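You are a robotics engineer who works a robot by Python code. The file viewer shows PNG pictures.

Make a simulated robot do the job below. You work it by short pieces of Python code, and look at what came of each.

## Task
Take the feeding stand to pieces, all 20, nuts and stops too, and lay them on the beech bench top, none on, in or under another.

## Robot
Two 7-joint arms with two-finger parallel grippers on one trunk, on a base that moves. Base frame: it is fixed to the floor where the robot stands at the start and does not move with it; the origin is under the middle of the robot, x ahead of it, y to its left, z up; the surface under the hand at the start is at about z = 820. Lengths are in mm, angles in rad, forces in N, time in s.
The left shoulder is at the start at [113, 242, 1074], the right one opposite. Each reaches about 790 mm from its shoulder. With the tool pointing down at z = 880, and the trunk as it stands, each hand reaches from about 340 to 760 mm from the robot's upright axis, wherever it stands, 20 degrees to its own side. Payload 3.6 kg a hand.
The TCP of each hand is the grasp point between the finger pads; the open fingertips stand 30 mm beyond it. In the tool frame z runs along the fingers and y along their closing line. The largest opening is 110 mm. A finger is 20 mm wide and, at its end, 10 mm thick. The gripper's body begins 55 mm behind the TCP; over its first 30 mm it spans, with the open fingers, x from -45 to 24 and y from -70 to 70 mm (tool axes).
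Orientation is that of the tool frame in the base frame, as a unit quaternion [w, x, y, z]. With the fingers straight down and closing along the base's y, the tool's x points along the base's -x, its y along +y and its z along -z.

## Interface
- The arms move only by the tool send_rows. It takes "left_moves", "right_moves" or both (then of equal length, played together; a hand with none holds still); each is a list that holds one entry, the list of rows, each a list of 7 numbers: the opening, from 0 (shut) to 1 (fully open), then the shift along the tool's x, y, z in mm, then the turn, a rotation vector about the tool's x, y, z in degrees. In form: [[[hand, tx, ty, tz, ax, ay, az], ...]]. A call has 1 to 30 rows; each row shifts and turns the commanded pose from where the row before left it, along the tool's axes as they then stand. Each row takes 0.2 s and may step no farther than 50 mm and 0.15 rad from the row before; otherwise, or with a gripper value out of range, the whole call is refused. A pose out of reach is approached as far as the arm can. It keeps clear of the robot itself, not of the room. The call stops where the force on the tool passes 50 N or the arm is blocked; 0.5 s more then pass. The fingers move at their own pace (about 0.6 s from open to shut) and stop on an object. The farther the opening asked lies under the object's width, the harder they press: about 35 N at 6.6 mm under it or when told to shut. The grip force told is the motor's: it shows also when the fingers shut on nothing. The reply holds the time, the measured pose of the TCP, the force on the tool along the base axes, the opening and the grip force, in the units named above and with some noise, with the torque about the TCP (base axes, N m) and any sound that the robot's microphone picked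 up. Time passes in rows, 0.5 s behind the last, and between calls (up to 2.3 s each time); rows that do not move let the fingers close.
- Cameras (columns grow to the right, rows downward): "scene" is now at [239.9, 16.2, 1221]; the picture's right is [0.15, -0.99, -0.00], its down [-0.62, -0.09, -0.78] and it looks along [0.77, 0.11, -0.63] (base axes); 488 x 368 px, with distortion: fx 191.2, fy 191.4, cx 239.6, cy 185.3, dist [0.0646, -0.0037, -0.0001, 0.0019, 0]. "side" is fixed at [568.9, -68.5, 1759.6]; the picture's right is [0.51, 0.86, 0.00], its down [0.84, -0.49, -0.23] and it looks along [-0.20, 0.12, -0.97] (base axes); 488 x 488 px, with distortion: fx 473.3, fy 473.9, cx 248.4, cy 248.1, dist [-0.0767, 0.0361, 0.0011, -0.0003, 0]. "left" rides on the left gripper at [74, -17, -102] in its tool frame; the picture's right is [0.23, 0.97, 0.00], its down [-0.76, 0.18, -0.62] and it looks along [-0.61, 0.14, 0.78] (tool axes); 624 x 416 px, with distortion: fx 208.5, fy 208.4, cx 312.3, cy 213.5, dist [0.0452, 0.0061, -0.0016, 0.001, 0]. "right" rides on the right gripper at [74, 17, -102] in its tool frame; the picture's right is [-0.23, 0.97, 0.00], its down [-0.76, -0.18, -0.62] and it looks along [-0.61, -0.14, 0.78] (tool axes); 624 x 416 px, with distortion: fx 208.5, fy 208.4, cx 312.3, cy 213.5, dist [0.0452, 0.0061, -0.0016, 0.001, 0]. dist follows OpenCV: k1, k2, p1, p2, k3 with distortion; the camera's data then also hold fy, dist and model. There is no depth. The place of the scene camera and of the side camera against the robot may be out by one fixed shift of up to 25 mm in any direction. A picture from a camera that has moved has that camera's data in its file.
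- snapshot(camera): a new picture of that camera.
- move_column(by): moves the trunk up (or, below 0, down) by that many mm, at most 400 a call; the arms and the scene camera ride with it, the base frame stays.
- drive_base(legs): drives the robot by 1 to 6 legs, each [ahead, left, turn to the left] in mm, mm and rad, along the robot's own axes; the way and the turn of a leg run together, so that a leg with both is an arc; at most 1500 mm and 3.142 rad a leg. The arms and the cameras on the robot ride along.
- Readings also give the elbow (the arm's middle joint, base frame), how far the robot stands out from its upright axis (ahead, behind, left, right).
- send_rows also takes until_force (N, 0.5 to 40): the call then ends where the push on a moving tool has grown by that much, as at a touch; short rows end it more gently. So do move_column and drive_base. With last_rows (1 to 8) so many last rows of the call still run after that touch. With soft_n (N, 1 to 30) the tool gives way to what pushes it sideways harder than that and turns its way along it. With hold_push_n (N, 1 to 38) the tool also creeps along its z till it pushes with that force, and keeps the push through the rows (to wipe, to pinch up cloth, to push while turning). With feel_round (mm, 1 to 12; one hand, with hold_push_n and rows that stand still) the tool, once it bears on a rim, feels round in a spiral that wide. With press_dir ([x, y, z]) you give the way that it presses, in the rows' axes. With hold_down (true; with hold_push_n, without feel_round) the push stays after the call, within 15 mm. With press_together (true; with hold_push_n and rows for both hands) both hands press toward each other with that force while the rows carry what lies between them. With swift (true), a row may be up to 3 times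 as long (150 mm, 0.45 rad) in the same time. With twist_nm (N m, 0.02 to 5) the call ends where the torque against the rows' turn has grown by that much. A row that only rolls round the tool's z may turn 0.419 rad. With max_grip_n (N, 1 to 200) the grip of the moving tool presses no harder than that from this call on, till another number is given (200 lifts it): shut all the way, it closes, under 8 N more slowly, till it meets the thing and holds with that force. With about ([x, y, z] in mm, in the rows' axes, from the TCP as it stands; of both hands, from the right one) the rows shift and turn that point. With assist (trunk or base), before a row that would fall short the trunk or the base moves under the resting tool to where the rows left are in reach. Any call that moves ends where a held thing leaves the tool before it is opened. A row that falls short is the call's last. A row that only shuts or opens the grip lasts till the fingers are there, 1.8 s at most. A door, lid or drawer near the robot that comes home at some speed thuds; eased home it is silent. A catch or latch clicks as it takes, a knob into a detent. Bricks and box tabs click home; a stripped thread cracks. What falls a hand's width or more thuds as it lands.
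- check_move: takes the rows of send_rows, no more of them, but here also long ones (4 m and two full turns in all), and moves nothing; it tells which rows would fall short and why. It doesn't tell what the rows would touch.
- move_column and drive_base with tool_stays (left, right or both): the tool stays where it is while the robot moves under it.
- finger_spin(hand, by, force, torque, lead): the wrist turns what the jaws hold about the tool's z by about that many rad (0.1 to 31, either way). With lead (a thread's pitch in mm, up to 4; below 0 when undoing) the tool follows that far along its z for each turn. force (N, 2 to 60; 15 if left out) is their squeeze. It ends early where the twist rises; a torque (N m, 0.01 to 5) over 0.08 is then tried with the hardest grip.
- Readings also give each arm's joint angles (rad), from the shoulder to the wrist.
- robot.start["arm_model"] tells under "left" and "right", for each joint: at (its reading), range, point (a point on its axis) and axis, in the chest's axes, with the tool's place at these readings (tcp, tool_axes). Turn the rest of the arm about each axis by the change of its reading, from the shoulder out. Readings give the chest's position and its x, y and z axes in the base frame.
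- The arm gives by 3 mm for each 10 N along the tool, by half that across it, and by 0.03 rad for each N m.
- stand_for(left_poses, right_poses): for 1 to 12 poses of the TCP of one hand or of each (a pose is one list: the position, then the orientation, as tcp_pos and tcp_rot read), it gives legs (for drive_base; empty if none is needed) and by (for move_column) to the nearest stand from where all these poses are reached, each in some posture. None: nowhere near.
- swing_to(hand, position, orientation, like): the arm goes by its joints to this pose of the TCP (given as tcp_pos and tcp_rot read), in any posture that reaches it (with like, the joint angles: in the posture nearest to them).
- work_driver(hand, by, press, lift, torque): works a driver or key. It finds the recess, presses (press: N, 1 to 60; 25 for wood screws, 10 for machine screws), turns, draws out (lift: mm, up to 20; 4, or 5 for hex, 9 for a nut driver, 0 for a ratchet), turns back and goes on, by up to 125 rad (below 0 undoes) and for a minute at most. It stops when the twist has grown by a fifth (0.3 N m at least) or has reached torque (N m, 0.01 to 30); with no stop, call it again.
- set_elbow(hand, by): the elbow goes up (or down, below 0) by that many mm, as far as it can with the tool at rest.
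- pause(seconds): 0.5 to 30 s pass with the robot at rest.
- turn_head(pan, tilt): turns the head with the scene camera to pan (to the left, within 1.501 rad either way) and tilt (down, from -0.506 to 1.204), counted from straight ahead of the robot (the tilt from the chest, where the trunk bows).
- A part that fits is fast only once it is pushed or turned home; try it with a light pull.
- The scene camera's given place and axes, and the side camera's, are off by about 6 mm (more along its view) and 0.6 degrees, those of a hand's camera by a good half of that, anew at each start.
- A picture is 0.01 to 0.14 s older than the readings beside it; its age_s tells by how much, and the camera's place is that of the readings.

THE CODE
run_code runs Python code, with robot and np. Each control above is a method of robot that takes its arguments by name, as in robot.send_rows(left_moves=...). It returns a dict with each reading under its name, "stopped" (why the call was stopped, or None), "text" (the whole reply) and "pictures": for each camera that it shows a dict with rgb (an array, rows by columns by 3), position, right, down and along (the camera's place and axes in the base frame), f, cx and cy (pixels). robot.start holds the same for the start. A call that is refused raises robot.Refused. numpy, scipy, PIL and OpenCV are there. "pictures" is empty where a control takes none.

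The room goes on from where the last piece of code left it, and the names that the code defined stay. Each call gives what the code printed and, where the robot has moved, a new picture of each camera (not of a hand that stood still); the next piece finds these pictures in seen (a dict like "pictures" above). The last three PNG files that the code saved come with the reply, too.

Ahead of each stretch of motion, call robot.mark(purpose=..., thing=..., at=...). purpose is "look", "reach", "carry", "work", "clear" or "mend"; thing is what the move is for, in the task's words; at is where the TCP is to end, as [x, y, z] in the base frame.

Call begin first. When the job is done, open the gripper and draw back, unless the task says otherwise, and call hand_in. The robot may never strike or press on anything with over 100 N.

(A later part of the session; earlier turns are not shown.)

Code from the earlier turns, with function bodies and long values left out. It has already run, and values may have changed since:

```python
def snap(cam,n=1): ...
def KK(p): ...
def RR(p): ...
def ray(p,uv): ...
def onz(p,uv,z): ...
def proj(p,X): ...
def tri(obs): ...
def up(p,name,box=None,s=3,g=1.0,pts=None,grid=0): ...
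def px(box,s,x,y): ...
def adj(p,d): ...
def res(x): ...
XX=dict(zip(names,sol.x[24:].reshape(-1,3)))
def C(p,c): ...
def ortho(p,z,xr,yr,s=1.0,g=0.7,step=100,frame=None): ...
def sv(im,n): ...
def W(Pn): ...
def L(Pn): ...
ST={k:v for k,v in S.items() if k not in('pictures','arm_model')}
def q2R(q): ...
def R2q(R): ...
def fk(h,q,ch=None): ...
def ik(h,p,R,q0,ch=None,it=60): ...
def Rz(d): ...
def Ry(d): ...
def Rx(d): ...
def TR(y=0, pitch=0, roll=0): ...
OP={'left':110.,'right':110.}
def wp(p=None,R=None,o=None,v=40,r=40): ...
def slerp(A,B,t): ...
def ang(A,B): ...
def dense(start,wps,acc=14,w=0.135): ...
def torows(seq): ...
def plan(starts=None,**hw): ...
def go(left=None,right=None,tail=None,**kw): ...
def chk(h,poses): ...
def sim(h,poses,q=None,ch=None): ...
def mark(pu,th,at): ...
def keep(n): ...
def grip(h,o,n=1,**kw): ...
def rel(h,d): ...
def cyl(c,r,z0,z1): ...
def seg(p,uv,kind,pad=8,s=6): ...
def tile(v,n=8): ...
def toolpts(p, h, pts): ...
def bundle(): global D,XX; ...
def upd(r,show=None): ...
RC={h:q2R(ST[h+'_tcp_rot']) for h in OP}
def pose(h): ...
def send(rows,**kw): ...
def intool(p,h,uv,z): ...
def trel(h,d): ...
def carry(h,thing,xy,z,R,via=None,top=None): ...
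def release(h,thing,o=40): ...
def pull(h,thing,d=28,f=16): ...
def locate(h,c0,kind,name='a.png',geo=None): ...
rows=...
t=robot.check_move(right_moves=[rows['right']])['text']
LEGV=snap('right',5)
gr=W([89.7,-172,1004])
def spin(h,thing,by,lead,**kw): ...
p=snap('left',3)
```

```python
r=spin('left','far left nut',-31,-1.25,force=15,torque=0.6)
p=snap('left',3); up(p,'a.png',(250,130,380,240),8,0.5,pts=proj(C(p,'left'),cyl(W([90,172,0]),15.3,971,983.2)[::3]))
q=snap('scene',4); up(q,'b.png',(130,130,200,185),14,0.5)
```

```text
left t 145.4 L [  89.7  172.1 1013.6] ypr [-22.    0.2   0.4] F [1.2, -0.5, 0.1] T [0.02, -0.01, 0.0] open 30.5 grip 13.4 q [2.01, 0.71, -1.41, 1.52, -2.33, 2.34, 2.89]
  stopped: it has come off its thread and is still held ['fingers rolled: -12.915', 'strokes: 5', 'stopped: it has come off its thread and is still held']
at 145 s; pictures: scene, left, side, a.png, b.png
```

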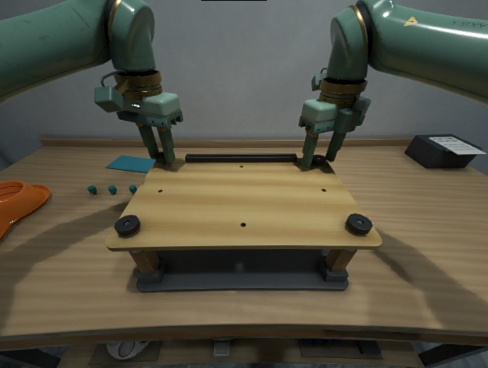

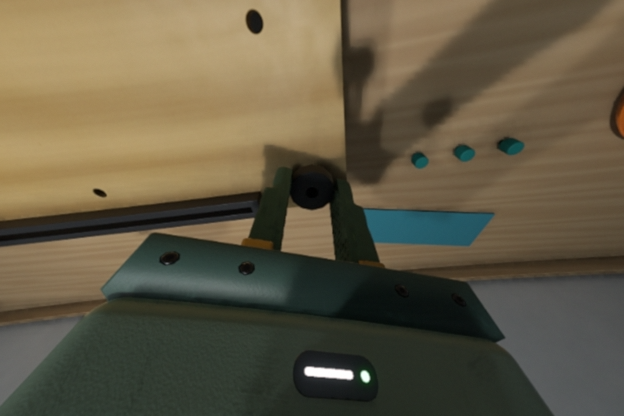

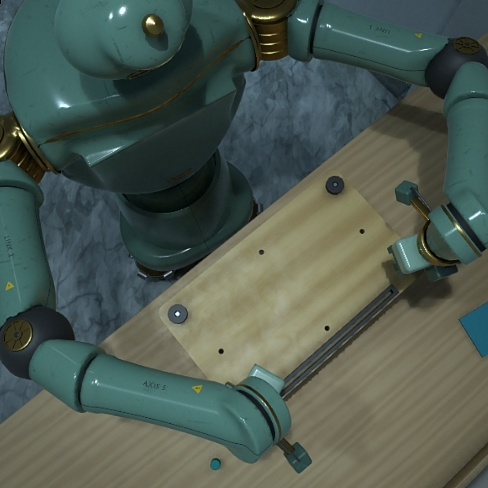

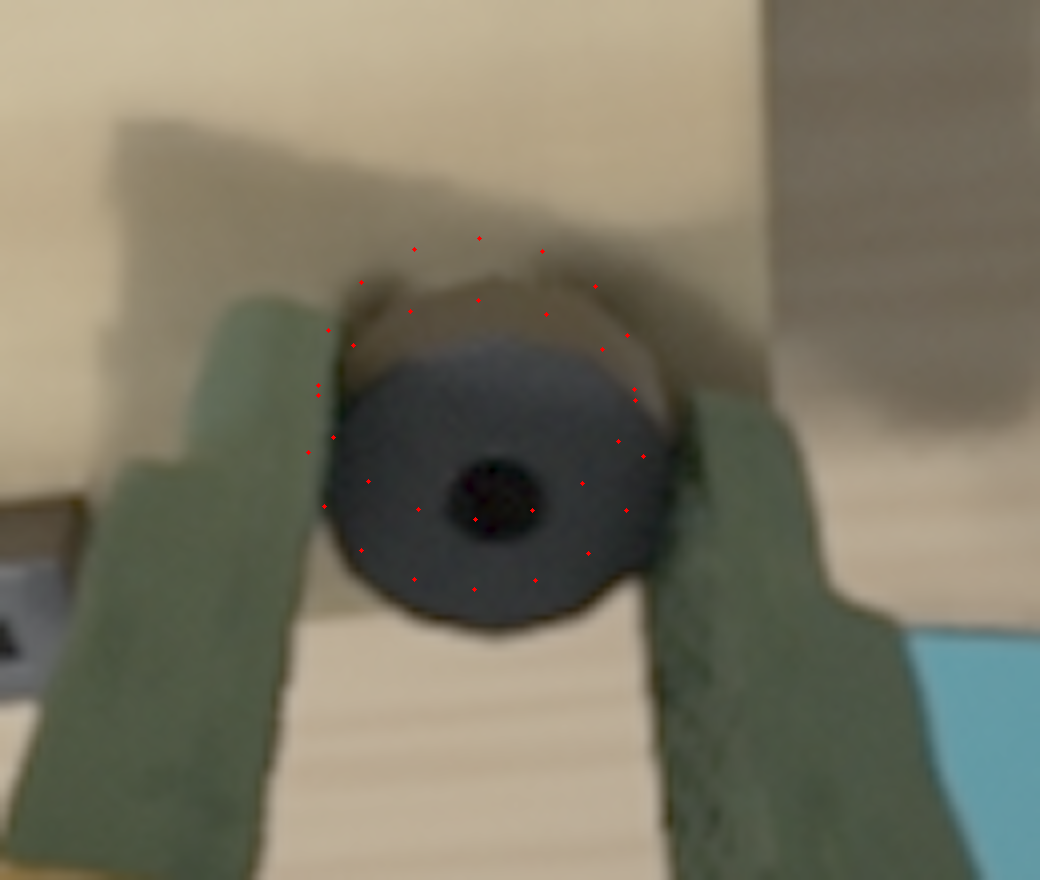

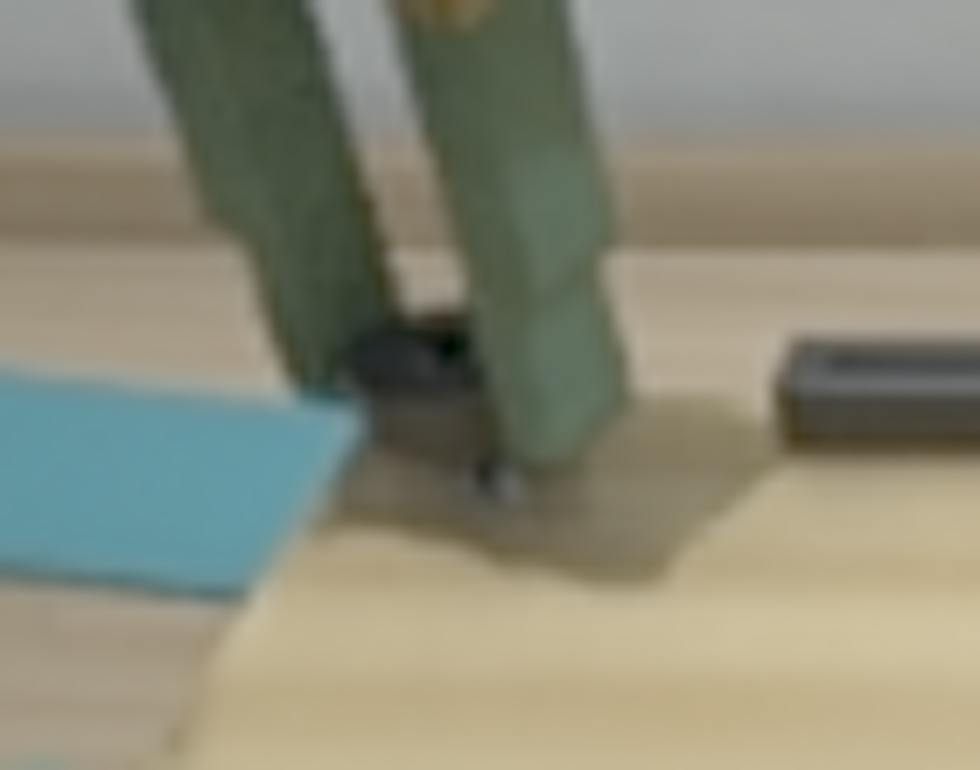

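```python
r=carry('left','far left nut',(100,425),856,TR(-22),via=[wp(rel('left',[0,0,10]),v=6,r=2),wp(rel('left',[0,0,32]),v=20,r=10)],top=1040)
q=snap('scene',4); up(q,'b.png',(130,130,200,185),14,0.5)
```

```text
left t 149.0 L [ 99.1 428.1 867.1] ypr [-22.1   0.1   0. ] F [0.0, 0.0, 0.4] T [0.01, 0.04, -0.01] open 30.3 grip 33.8 q [1.75, 1.21, -1.51, 1.42, -2.2, 1.88, 2.54]
left t 150.9 L [ 98.4 427.2 857.6] ypr [-22.1  -0.    0. ] F [-0.2, 0.5, 0.6] T [-0.01, 0.03, 0.02] open 30.3 grip 33.6 q [1.72, 1.21, -1.5, 1.42, -2.19, 1.84, 2.55]
  stopped: stopped in row 7 (left hand): the force on the tool changed by as much as was asked; the commanded pose now lies on the row's line, as far along as the tool got []
at 151 s; pictures: scene, left, side, b.png
```

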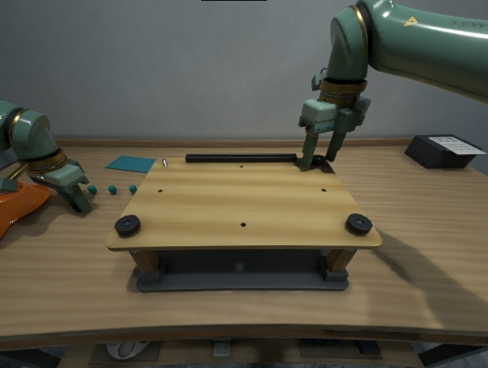

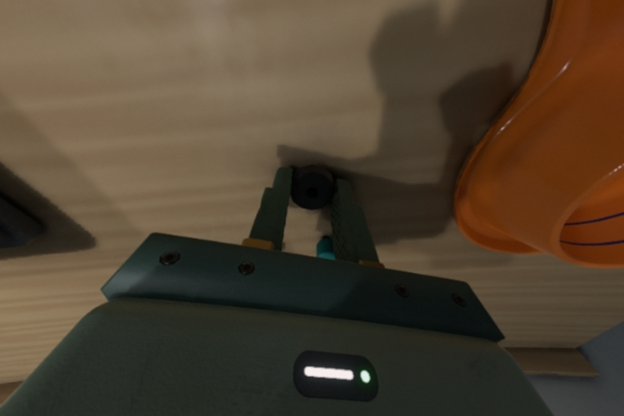

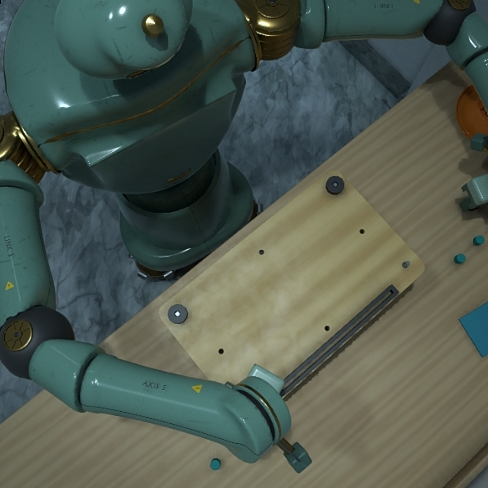

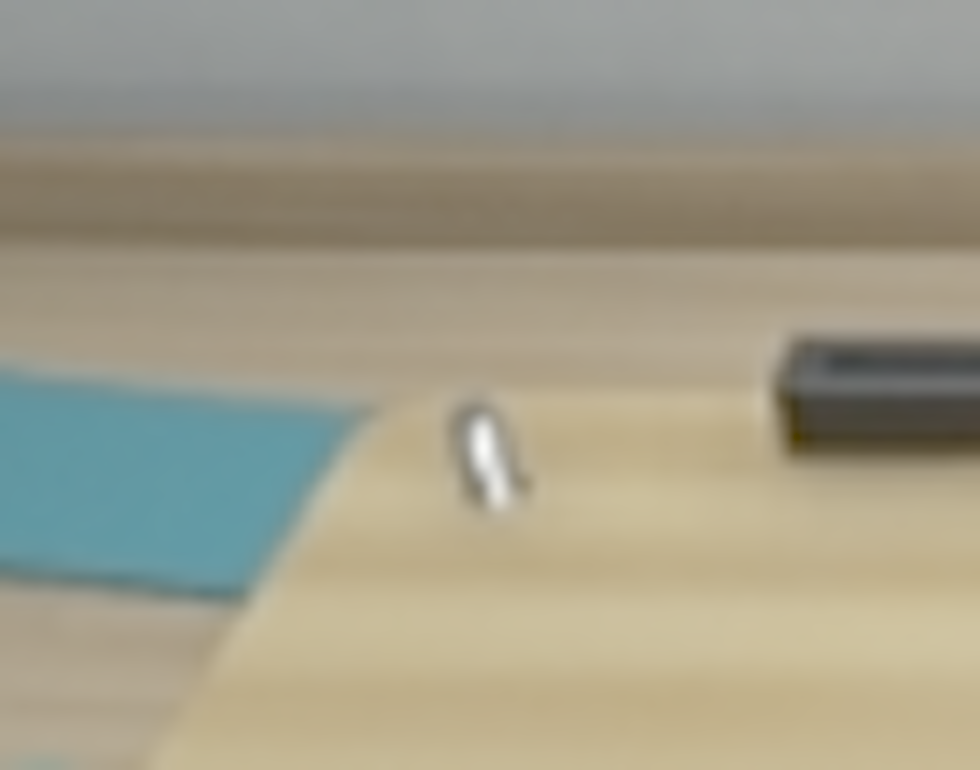

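```python
release('left','far left nut',52)
gl=W([-89.7,172,1004]); mark('reach','near left nut',gl)
r=go(left=[wp(rel('left',[0,0,35]),v=20,r=10),wp(W([80,405,1050]),TR(280),v=38,r=70),wp(W([-89.7,172,1050]),TR(175),v=42,r=22),wp(gl,v=14)])
el=locate('left',XX['nNL'],'n','b.png'); e=locate('right',XX['nFR'],'n')
```

```text
left t 152.0 L [ 99.3 427.1 856. ] ypr [-22.1  -0.    0. ] F [0.1, -0.5, -0.2] T [-0.01, -0.02, 0.0] open 52.3 grip 0.0 q [1.72, 1.2, -1.5, 1.41, -2.19, 1.85, 2.55]
left t 157.7 L [ -88.7  169.4 1004.1] ypr [175.3   0.    0.1] F [0.4, -0.6, -0.1] T [-0.01, -0.02, 0.02] open 52.3 grip 0.0 q [2.17, 0.95, -1.5, 2.26, -1.92, 2.1, 0.71]
found [-90.9 172.1 983.2] in tool [-1.2 -2.5 25.3] score 0.58 camTCP [ -89.8  169.5 1003.5]
found [  89.2 -171.6  983.2] in tool [ 0.9  1.  24.2] score 0.61 camTCP [  87.9 -170.9 1002.4]
at 158 s; pictures: scene, left, side, b.png, a.png
```

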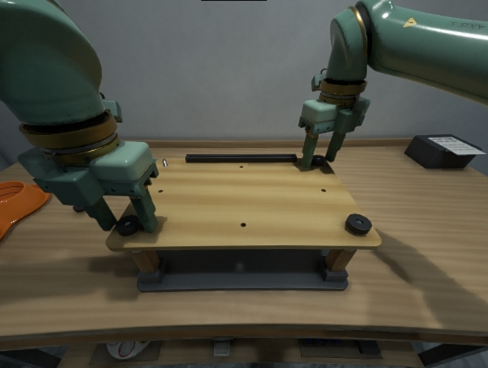

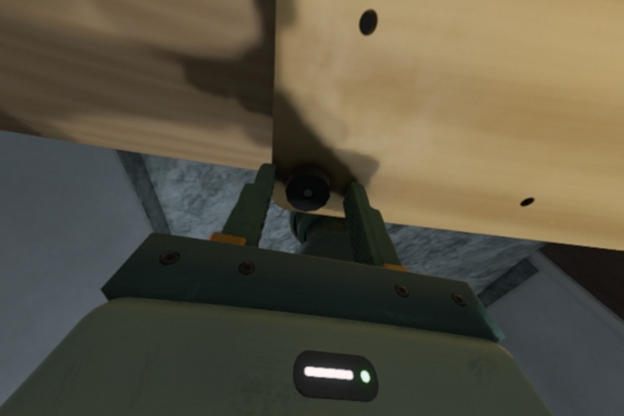

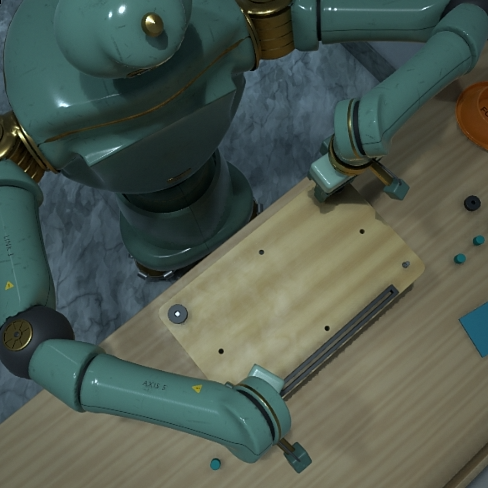

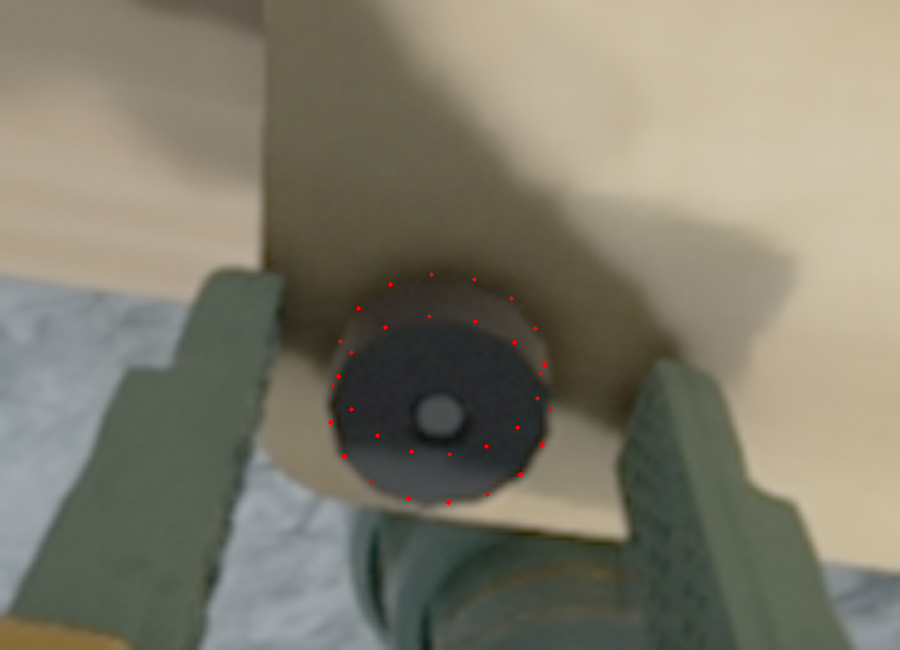

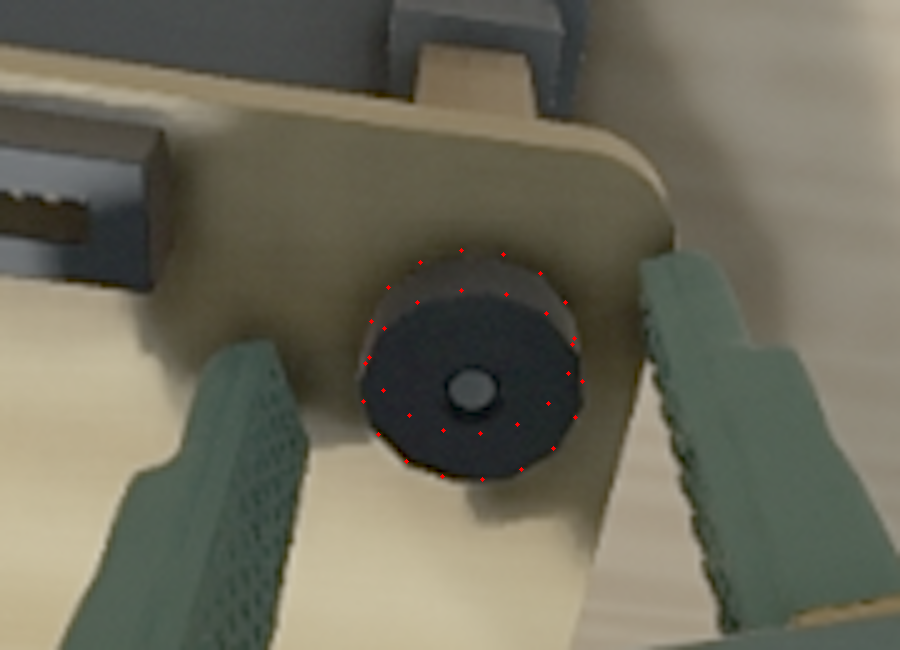

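```python
go(left=[wp(trel('left',[el[0]-.3,el[1]-0.6,1]),o=42,v=6)])
el=locate('left',XX['nNL'],'n','b.png')
if np.hypot(el[0],el[1]-.6)<1.8:
    r=spin('left','near left nut',-31,-1.25,force=20,torque=0.6)
```

```text
left t 158.4 L [ -90.3  173.3 1003. ] ypr [175.3   0.    0.2] F [0.0, 0.1, 0.6] T [0.01, 0.05, -0.02] open 41.4 grip 0.0 q [2.17, 0.96, -1.5, 2.27, -1.92, 2.1, 0.7]
found [-91.2 172.2 983.2] in tool [ 0.2  1.2 24.5] score 0.53 camTCP [ -91.2  173.5 1002.7]
left t 220.3 L [ -91.7  172.8 1013.4] ypr [-54.5   0.7  -0.6] F [0.1, 0.2, -1.1] T [0.0, -0.03, -0.02] open 30.8 grip 17.0 q [1.82, 0.9, -1.06, 2.26, -2.24, 2.52, 2.78]
  stopped: it has come off its thread and is still held ['fingers rolled: -27.402', 'strokes: 10', 'stopped: it has come off its thread and is still held']
at 220 s; pictures: scene, left, side, b.png
```

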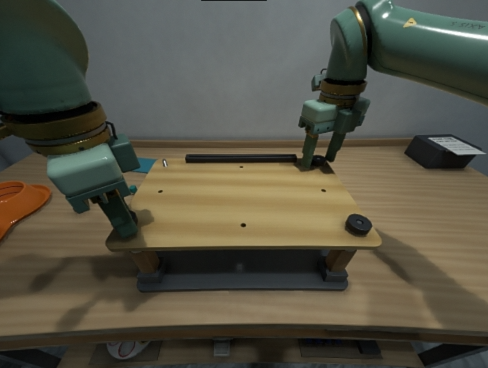

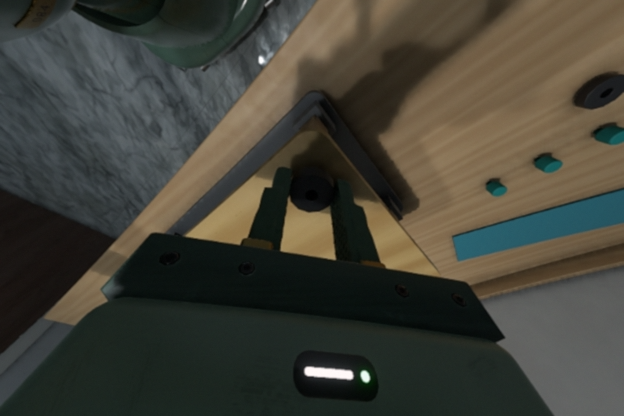

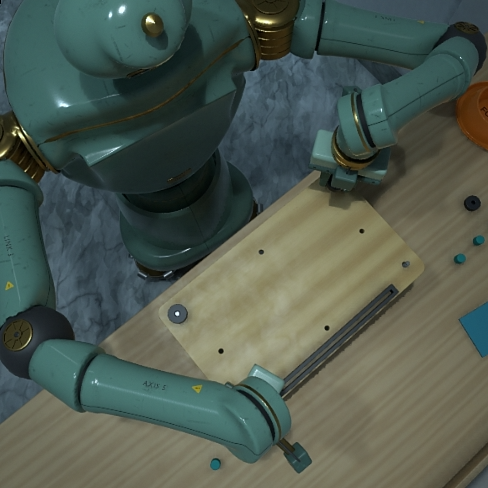

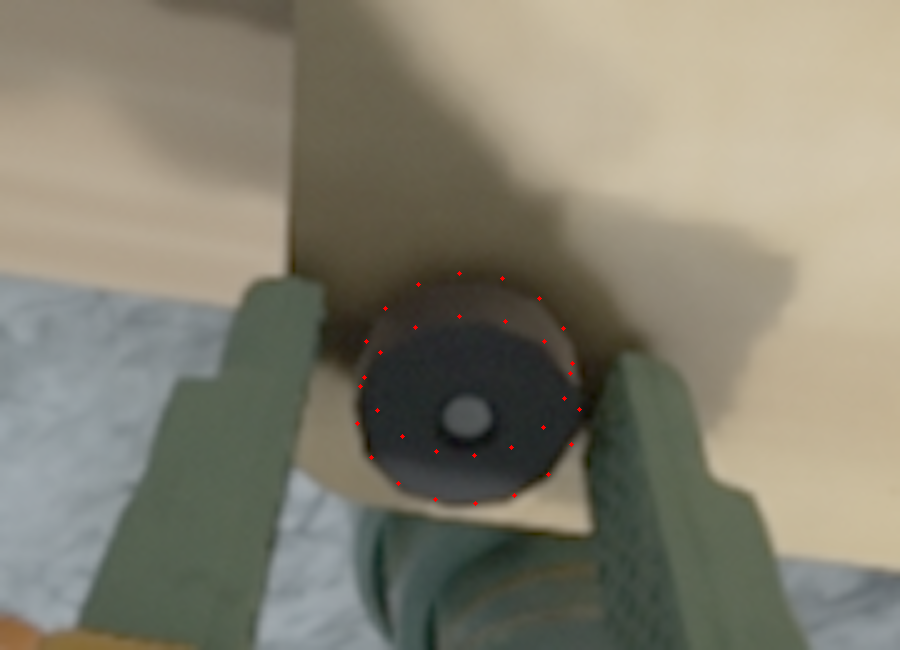

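```python
r=carry('left','near left nut',(100,365),856,TR(270),via=[wp(rel('left',[0,0,10]),v=6,r=2),wp(rel('left',[0,0,32]),v=20,r=10)],top=1040)
if r['stopped'] and 'as much as was asked' in r['stopped'] and ST['left_tcp_pos'][2]<861:
    release('left','near left nut',52)
    g=W([0,226,992]); mark('reach','top board, left edge',g)
    r=go(left=[wp(rel('left',[0,0,140]),o=70,v=30,r=70),wp(g,TR(270),70,v=30)])
e=locate('right',XX['nFR'],'n')
```

```text
left t 224.0 L [101.6 366.4 864.4] ypr [-89.8  -0.    0. ] F [0.9, -0.8, -0.9] T [0.0, -0.04, -0.02] open 30.7 grip 33.5 q [1.7, 1.12, -1.46, 1.5, -2.24, 1.9, 1.5]
left t 226.0 L [100.5 365.3 853.6] ypr [-89.8  -0.    0. ] F [-0.1, 0.0, -0.9] T [-0.01, -0.02, 0.03] open 30.7 grip 33.9 q [1.68, 1.12, -1.45, 1.5, -2.23, 1.87, 1.52]
  stopped: stopped in row 7 (left hand): the force on the tool changed by as much as was asked; the commanded pose now lies on the row's line, as far along as the tool got []
left t 226.9 L [100.1 364.8 853. ] ypr [-89.6  -0.   -0.2] F [0.4, 0.1, 0.1] T [-0.01, 0.01, -0.02] open 52.0 grip 0.0 q [1.68, 1.12, -1.45, 1.5, -2.23, 1.87, 1.52]
left t 229.8 L [  0.5 226.1 993.9] ypr [-90.1  -0.1   0.1] F [0.4, -0.1, -1.6] T [0.01, 0.02, -0.02] open 69.8 grip 0.1 q [1.93, 1.02, -1.33, 1.98, -2.26, 2.34, 1.85]
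found [  88.9 -171.6  983.2] in tool [ 0.5  1.  24.1] score 0.61 camTCP [  88.1 -170.7 1002.3]
at 230 s; pictures: scene, left, side, a.png
```

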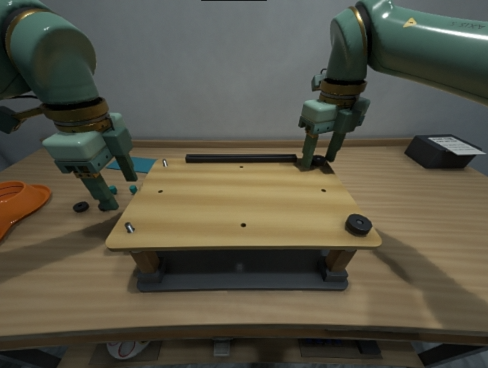

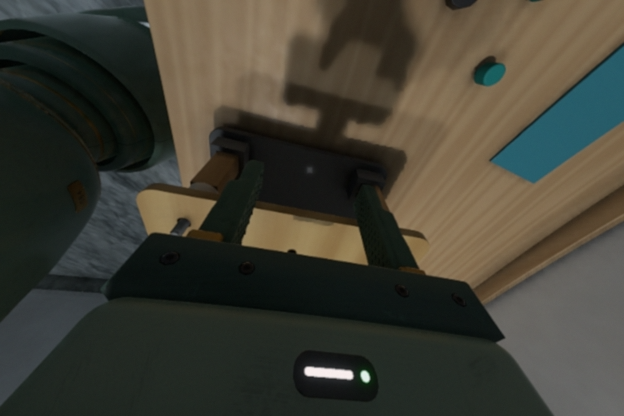

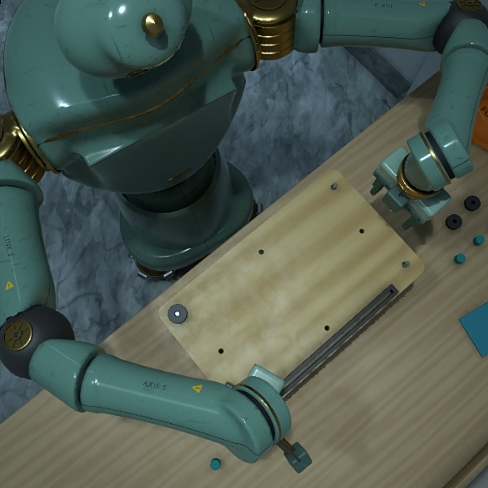

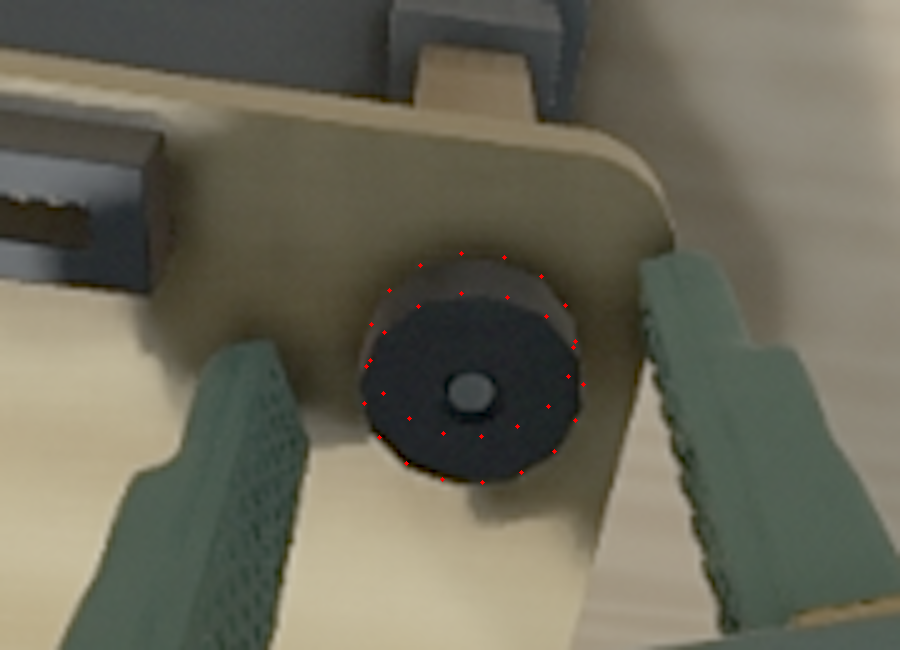

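```python
mark('reach','far right nut',trel('right',[0,0.8,0]))
go(right=[wp(trel('right',[0.1,0.8,0]),o=42,v=6)])
e=locate('right',XX['nFR'],'n')
if np.hypot(e[0],e[1])<1.8:
    r=spin('right','far right nut',-31,-1.25,force=20,torque=0.6)
```

```text
right t 230.3 L [  89.9 -170.9 1003.6] ypr [-159.8   -0.1    0.1] F [0.4, 0.2, -0.5] T [0.0, -0.02, 0.0] open 41.8 grip 0.1 q [2.04, 0.25, -1.54, 1.07, -2.19, 2.16, -0.44]
found [  88.8 -172.2  983.2] in tool [ 0.  -0.1 25. ] score 0.55 camTCP [  88.8 -172.3 1003.2]
right t 289.1 L [  89.6 -171.5 1014.3] ypr [-29.4  -0.2   0.3] F [-0.2, 0.5, 0.2] T [0.01, 0.04, -0.01] open 30.1 grip 20.2 q [2.27, 0.21, -1.96, 1.04, -1.65, 1.87, -2.64]
  stopped: it has come off its thread and is still held ['fingers rolled: -27.402', 'strokes: 10', 'stopped: it has come off its thread and is still held']
at 289 s; pictures: scene, right, side, a.png
```

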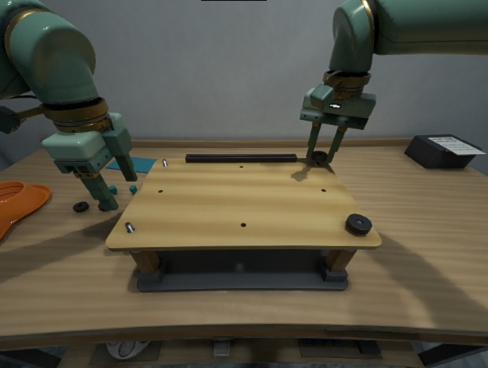

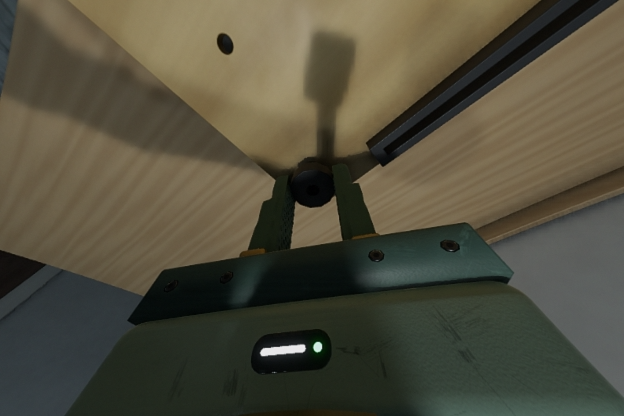

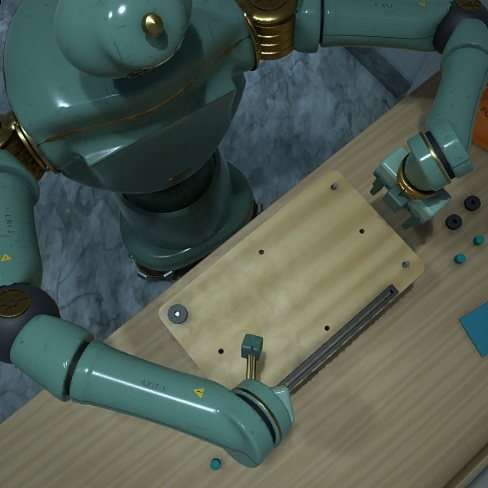

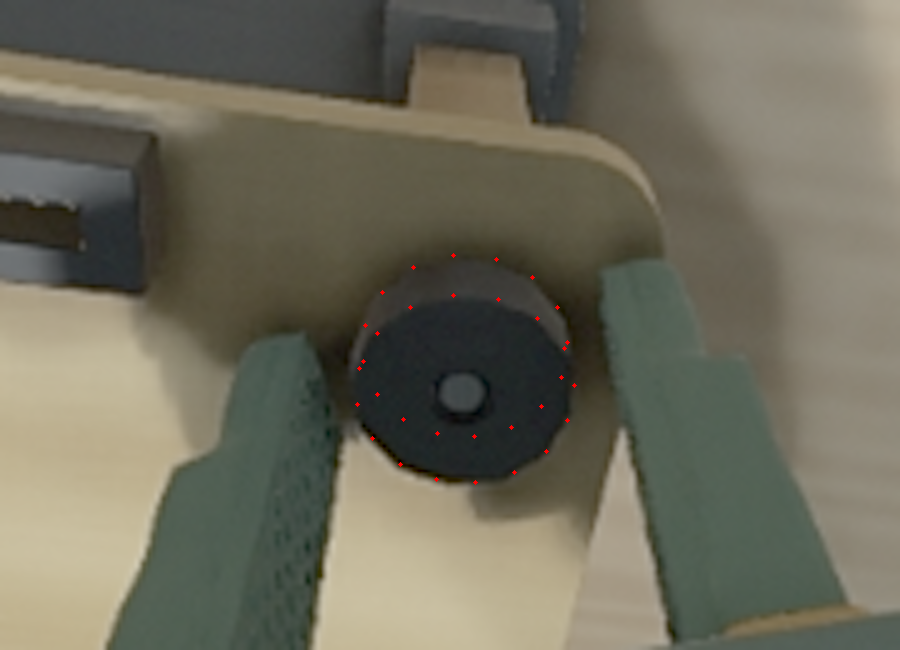

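```python
r=carry('right','far right nut',(-55,-293),856,TR(-165),via=[wp(rel('right',[0,0,10]),v=6,r=2),wp(rel('right',[0,0,30]),v=20,r=10)],top=1040)
if r['stopped'] and 'as much as was asked' in r['stopped'] and ST['right_tcp_pos'][2]<861:
    release('right','far right nut',52)
    g=W([-90,-172,1004]); mark('reach','near right nut',g)
    r=go(right=[wp(rel('right',[0,0,192]),v=35,r=55),wp(W([-90,-172,1048]),TR(-170),v=35,r=22),wp(g,v=14)])
    e=locate('right',XX['nNR'],'n')
```

```text
right t 294.8 L [ -54.4 -293.1  864.5] ypr [-164.7    0.1   -0. ] F [-0.2, -0.7, 0.1] T [-0.01, 0.0, -0.01] open 29.9 grip 34.0 q [2.1, 0.87, -2.0, 1.91, -1.94, 1.57, 0.1]
right t 296.7 L [ -55.5 -292.8  854. ] ypr [-164.7    0.1    0.1] F [0.2, 0.5, 0.6] T [0.0, -0.02, -0.02] open 29.9 grip 34.4 q [2.08, 0.87, -2.0, 1.91, -1.95, 1.55, 0.11]
  stopped: stopped in row 7 (right hand): the force on the tool changed by as much as was asked; the commanded pose now lies on the row's line, as far along as the tool got []
right t 297.9 L [ -55.5 -293.2  853.7] ypr [-164.7    0.2   -0. ] F [0.2, -0.7, 0.0] T [-0.02, 0.03, -0.05] open 52.3 grip 0.0 q [2.08, 0.87, -2.0, 1.91, -1.95, 1.55, 0.11]
right t 300.9 L [ -90.9 -172.3 1004.6] ypr [-169.8   -0.1   -0.1] F [0.2, -0.3, -0.1] T [-0.01, -0.02, 0.01] open 52.3 grip 0.1 q [2.34, 0.63, -1.77, 2.0, -1.73, 1.82, 0.4]
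found [ -89.8 -171.1  983.2] in tool [-0.2 -1.8 24.3] score 0.65 camTCP [ -89.4 -172.9 1002.5]
at 301 s; pictures: scene, right, side, a.png
```

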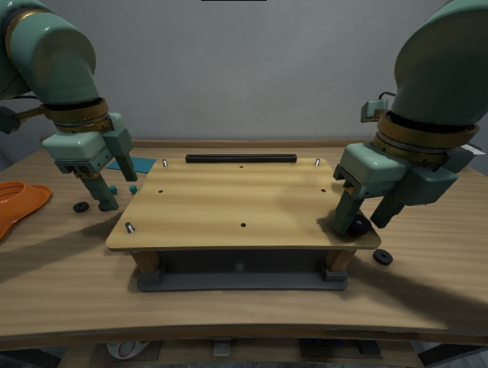

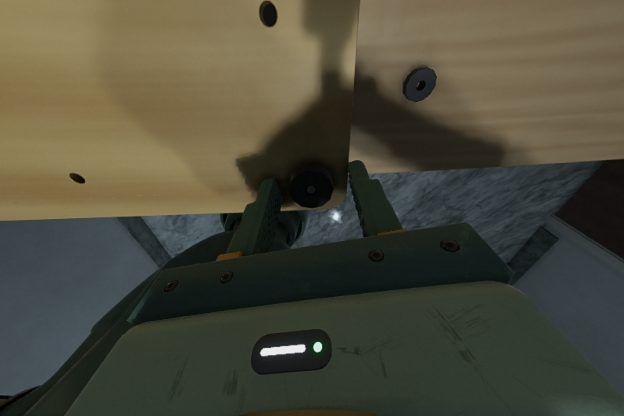

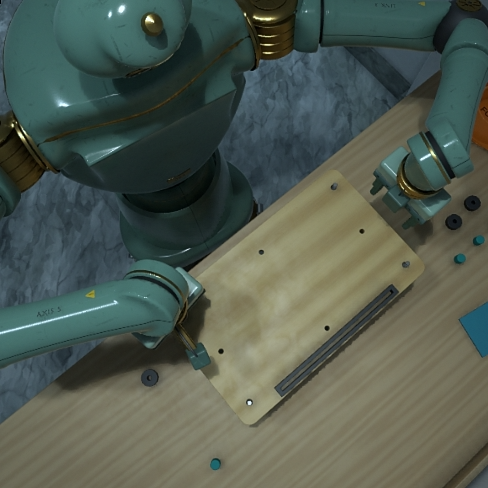

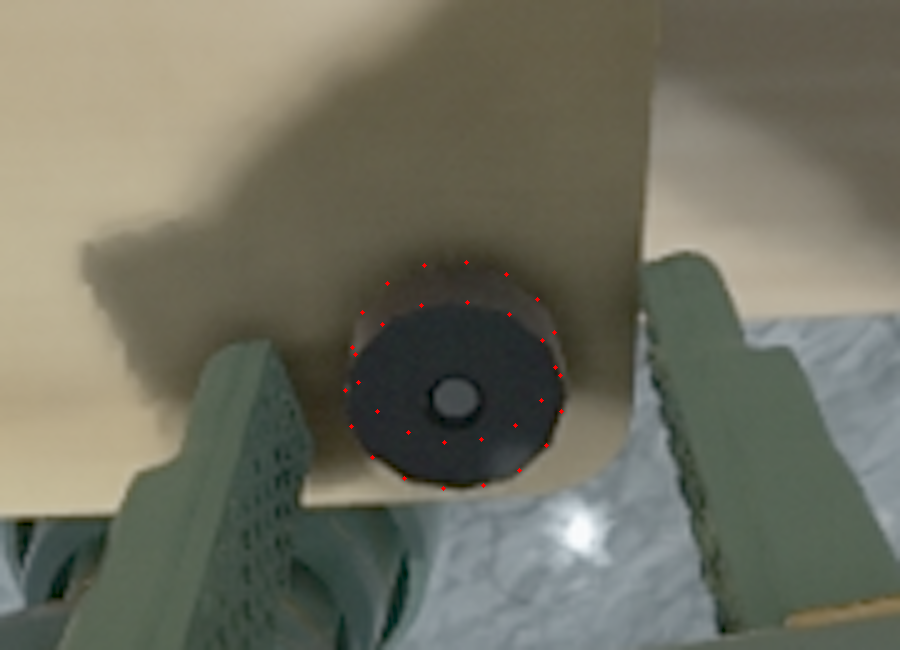

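```python
keep('nNR0')
go(right=[wp(trel('right',[-0.4,-1.5,0]),o=42,v=6)])
e=locate('right',XX['nNR'],'n')
if np.hypot(e[0],e[1])<1.8:
    r=spin('right','near right nut',-31,-1.25,force=20,torque=0.6)
```

```text
right t 301.7 L [ -90.7 -171.8 1004.6] ypr [-169.8   -0.1   -0.1] F [0.0, -0.7, -0.3] T [0.01, -0.03, -0.01] open 42.2 grip 0.1 q [2.33, 0.63, -1.77, 2.0, -1.73, 1.82, 0.4]
found [ -90.3 -172.3  983.2] in tool [ 0.3 -0.4 24.2] score 0.58 camTCP [ -90.5 -172.8 1002.4]
right t 365.0 L [ -91.8 -172.2 1017.1] ypr [0.6 0.6 0.5] F [0.4, 0.0, -0.2] T [0.02, 0.01, 0.04] open 30.1 grip 20.6 q [2.33, 0.64, -1.73, 1.99, -1.74, 1.86, -2.59]
  stopped: it has come off its thread and is still held ['fingers rolled: -28.1', 'strokes: 10', 'stopped: it has come off its thread and is still held']
at 365 s; pictures: scene, right, side, a.png
```

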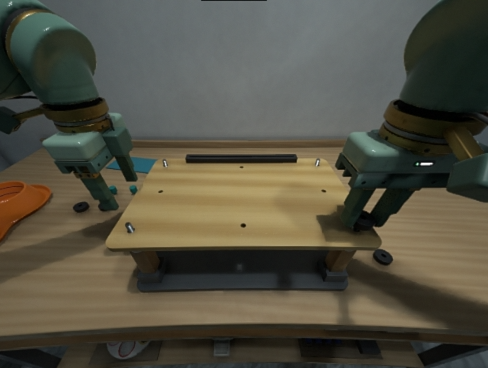

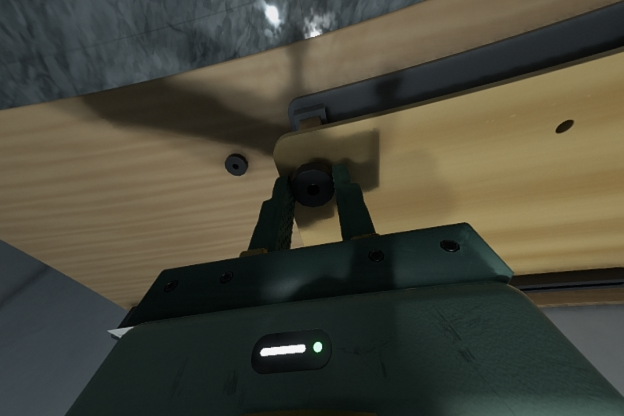

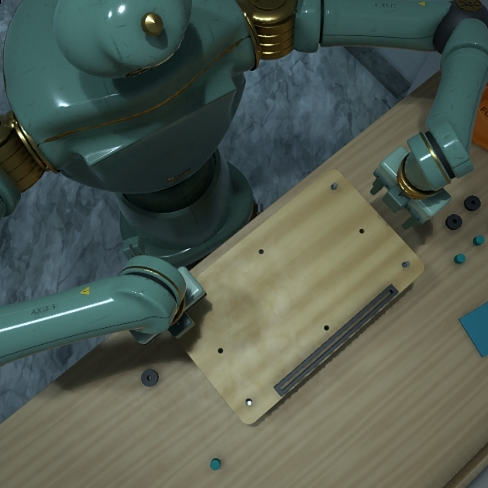

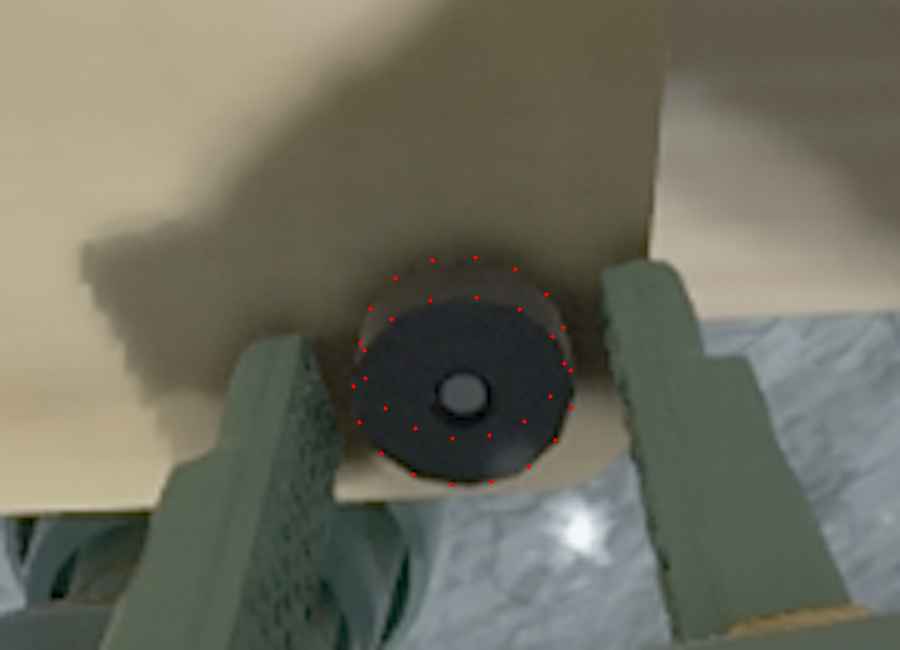

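```python
mark('carry','near right nut',W([-112,-295,856]))
r=go(right=[wp(rel('right',[0,0,10]),v=6,r=2),wp(rel('right',[0,0,26]),v=20,r=10),wp(W([-112,-295,1040]),TR(-20),v=35,r=45),wp(W([-112,-295,865]),v=32)])
if not r['stopped']: r=go(right=[wp(rel('right',[0,0,850-pose('right')[0][2]]),v=2.5)],until_force=2.5)
if r['stopped'] and 'as much as was asked' in r['stopped'] and ST['right_tcp_pos'][2]<861:
    release('right','near right nut',52)
    g=W([8,-226,992]); mark('reach','top board, right edge',g)
    r=go(right=[wp(rel('right',[0,0,60]),v=30,r=25),wp(W([-70,-290,990]),TR(-45),o=70,v=35,r=45),wp(W([5,-250,992]),TR(-88),v=30,r=10),wp(g,TR(-90),70,v=15)])
```

```text
right t 368.0 L [-111.  -295.3  863.4] ypr [-19.9   0.1   0. ] F [0.3, 0.5, 0.7] T [-0.01, -0.01, -0.02] open 30.1 grip 34.3 q [2.07, 1.02, -1.94, 2.15, -2.05, 1.64, -2.35]
right t 369.6 L [-111.6 -295.4  855.7] ypr [-19.9   0.1   0.1] F [-0.3, 0.2, 0.7] T [0.01, -0.02, -0.05] open 30.1 grip 34.4 q [2.05, 1.02, -1.94, 2.14, -2.06, 1.62, -2.34]
  stopped: stopped in row 6 (right hand): the force on the tool changed by as much as was asked; the commanded pose now lies on the row's line, as far along as the tool got []
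right t 370.9 L [-111.3 -294.8  854.6] ypr [-19.9  -0.    0. ] F [0.1, 0.3, -0.6] T [-0.01, -0.02, 0.01] open 52.5 grip 0.1 q [2.05, 1.02, -1.94, 2.14, -2.06, 1.62, -2.34]
right t 374.1 L [   8.2 -226.2  992.9] ypr [-90.1   0.2   0.1] F [0.2, 0.3, 0.5] T [-0.02, 0.01, -0.01] open 69.6 grip 0.1 q [2.17, 0.59, -1.72, 1.59, -1.94, 1.97, -1.4]
at 374 s; pictures: scene, right, side
```

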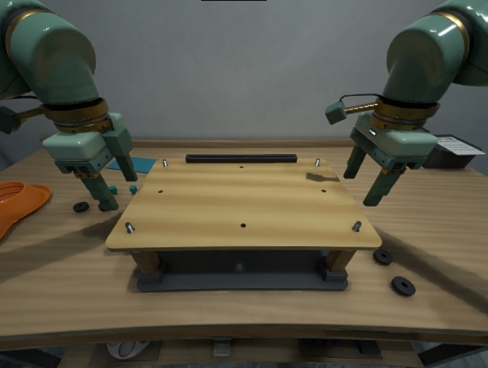

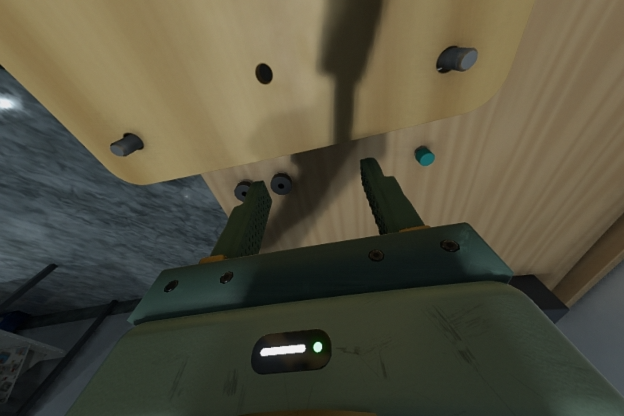

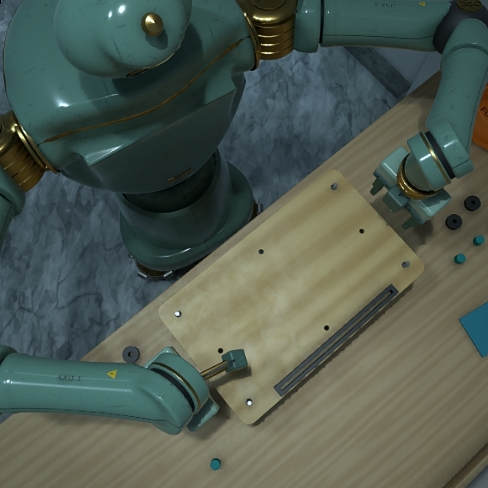

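```python
pl=snap('left',5); pr=snap('right',5); ps=snap('scene',5)
def rect(z,hx=119.5,hy=199): return W([(x,y,z) for x in np.linspace(-105,105,15) for y in(-hy,hy)]+[(x,y,z) for x in(-hx,hx) for y in np.linspace(-185,185,20)])
def vis(p,P): 
    P=np.array(P); c=(P-p['position'])@RR(p).T; return proj(p,P[(c[:,2]>10)&(np.hypot(c[:,0],c[:,1])<2*c[:,2])])
up(pl,'a.png',(120,110,450,270),5.5,0.5,pts=vis(C(pl,'left'),np.vstack([rect(967.5),rect(961.5)])))
up(pr,'b.png',(90,20,540,240),4,0.5,pts=vis(C(pr,'right'),rect(967.5)))
up(ps,'c.png',(70,140,420,300),5,0.5,pts=vis(C(ps,'scene'),np.vstack([rect(967.5),rect(961.5)])))
print(ST['robot x, y, heading'],ST['chest position'],L(toolpts(pl,'left',[(0,0,0)])),L(toolpts(pr,'right',[(0,0,0)])),L(ST['left_tcp_pos']))
```

```text
[-1.2, -1.3, 0.001] [94.8, 1.2, 1080.9] [[  0.4 227.8 993.1]] [[   7.  -225.1  990.2]] [  0.4 226.2 993.8]
at 374 s; pictures: a.png, b.png, c.png
```

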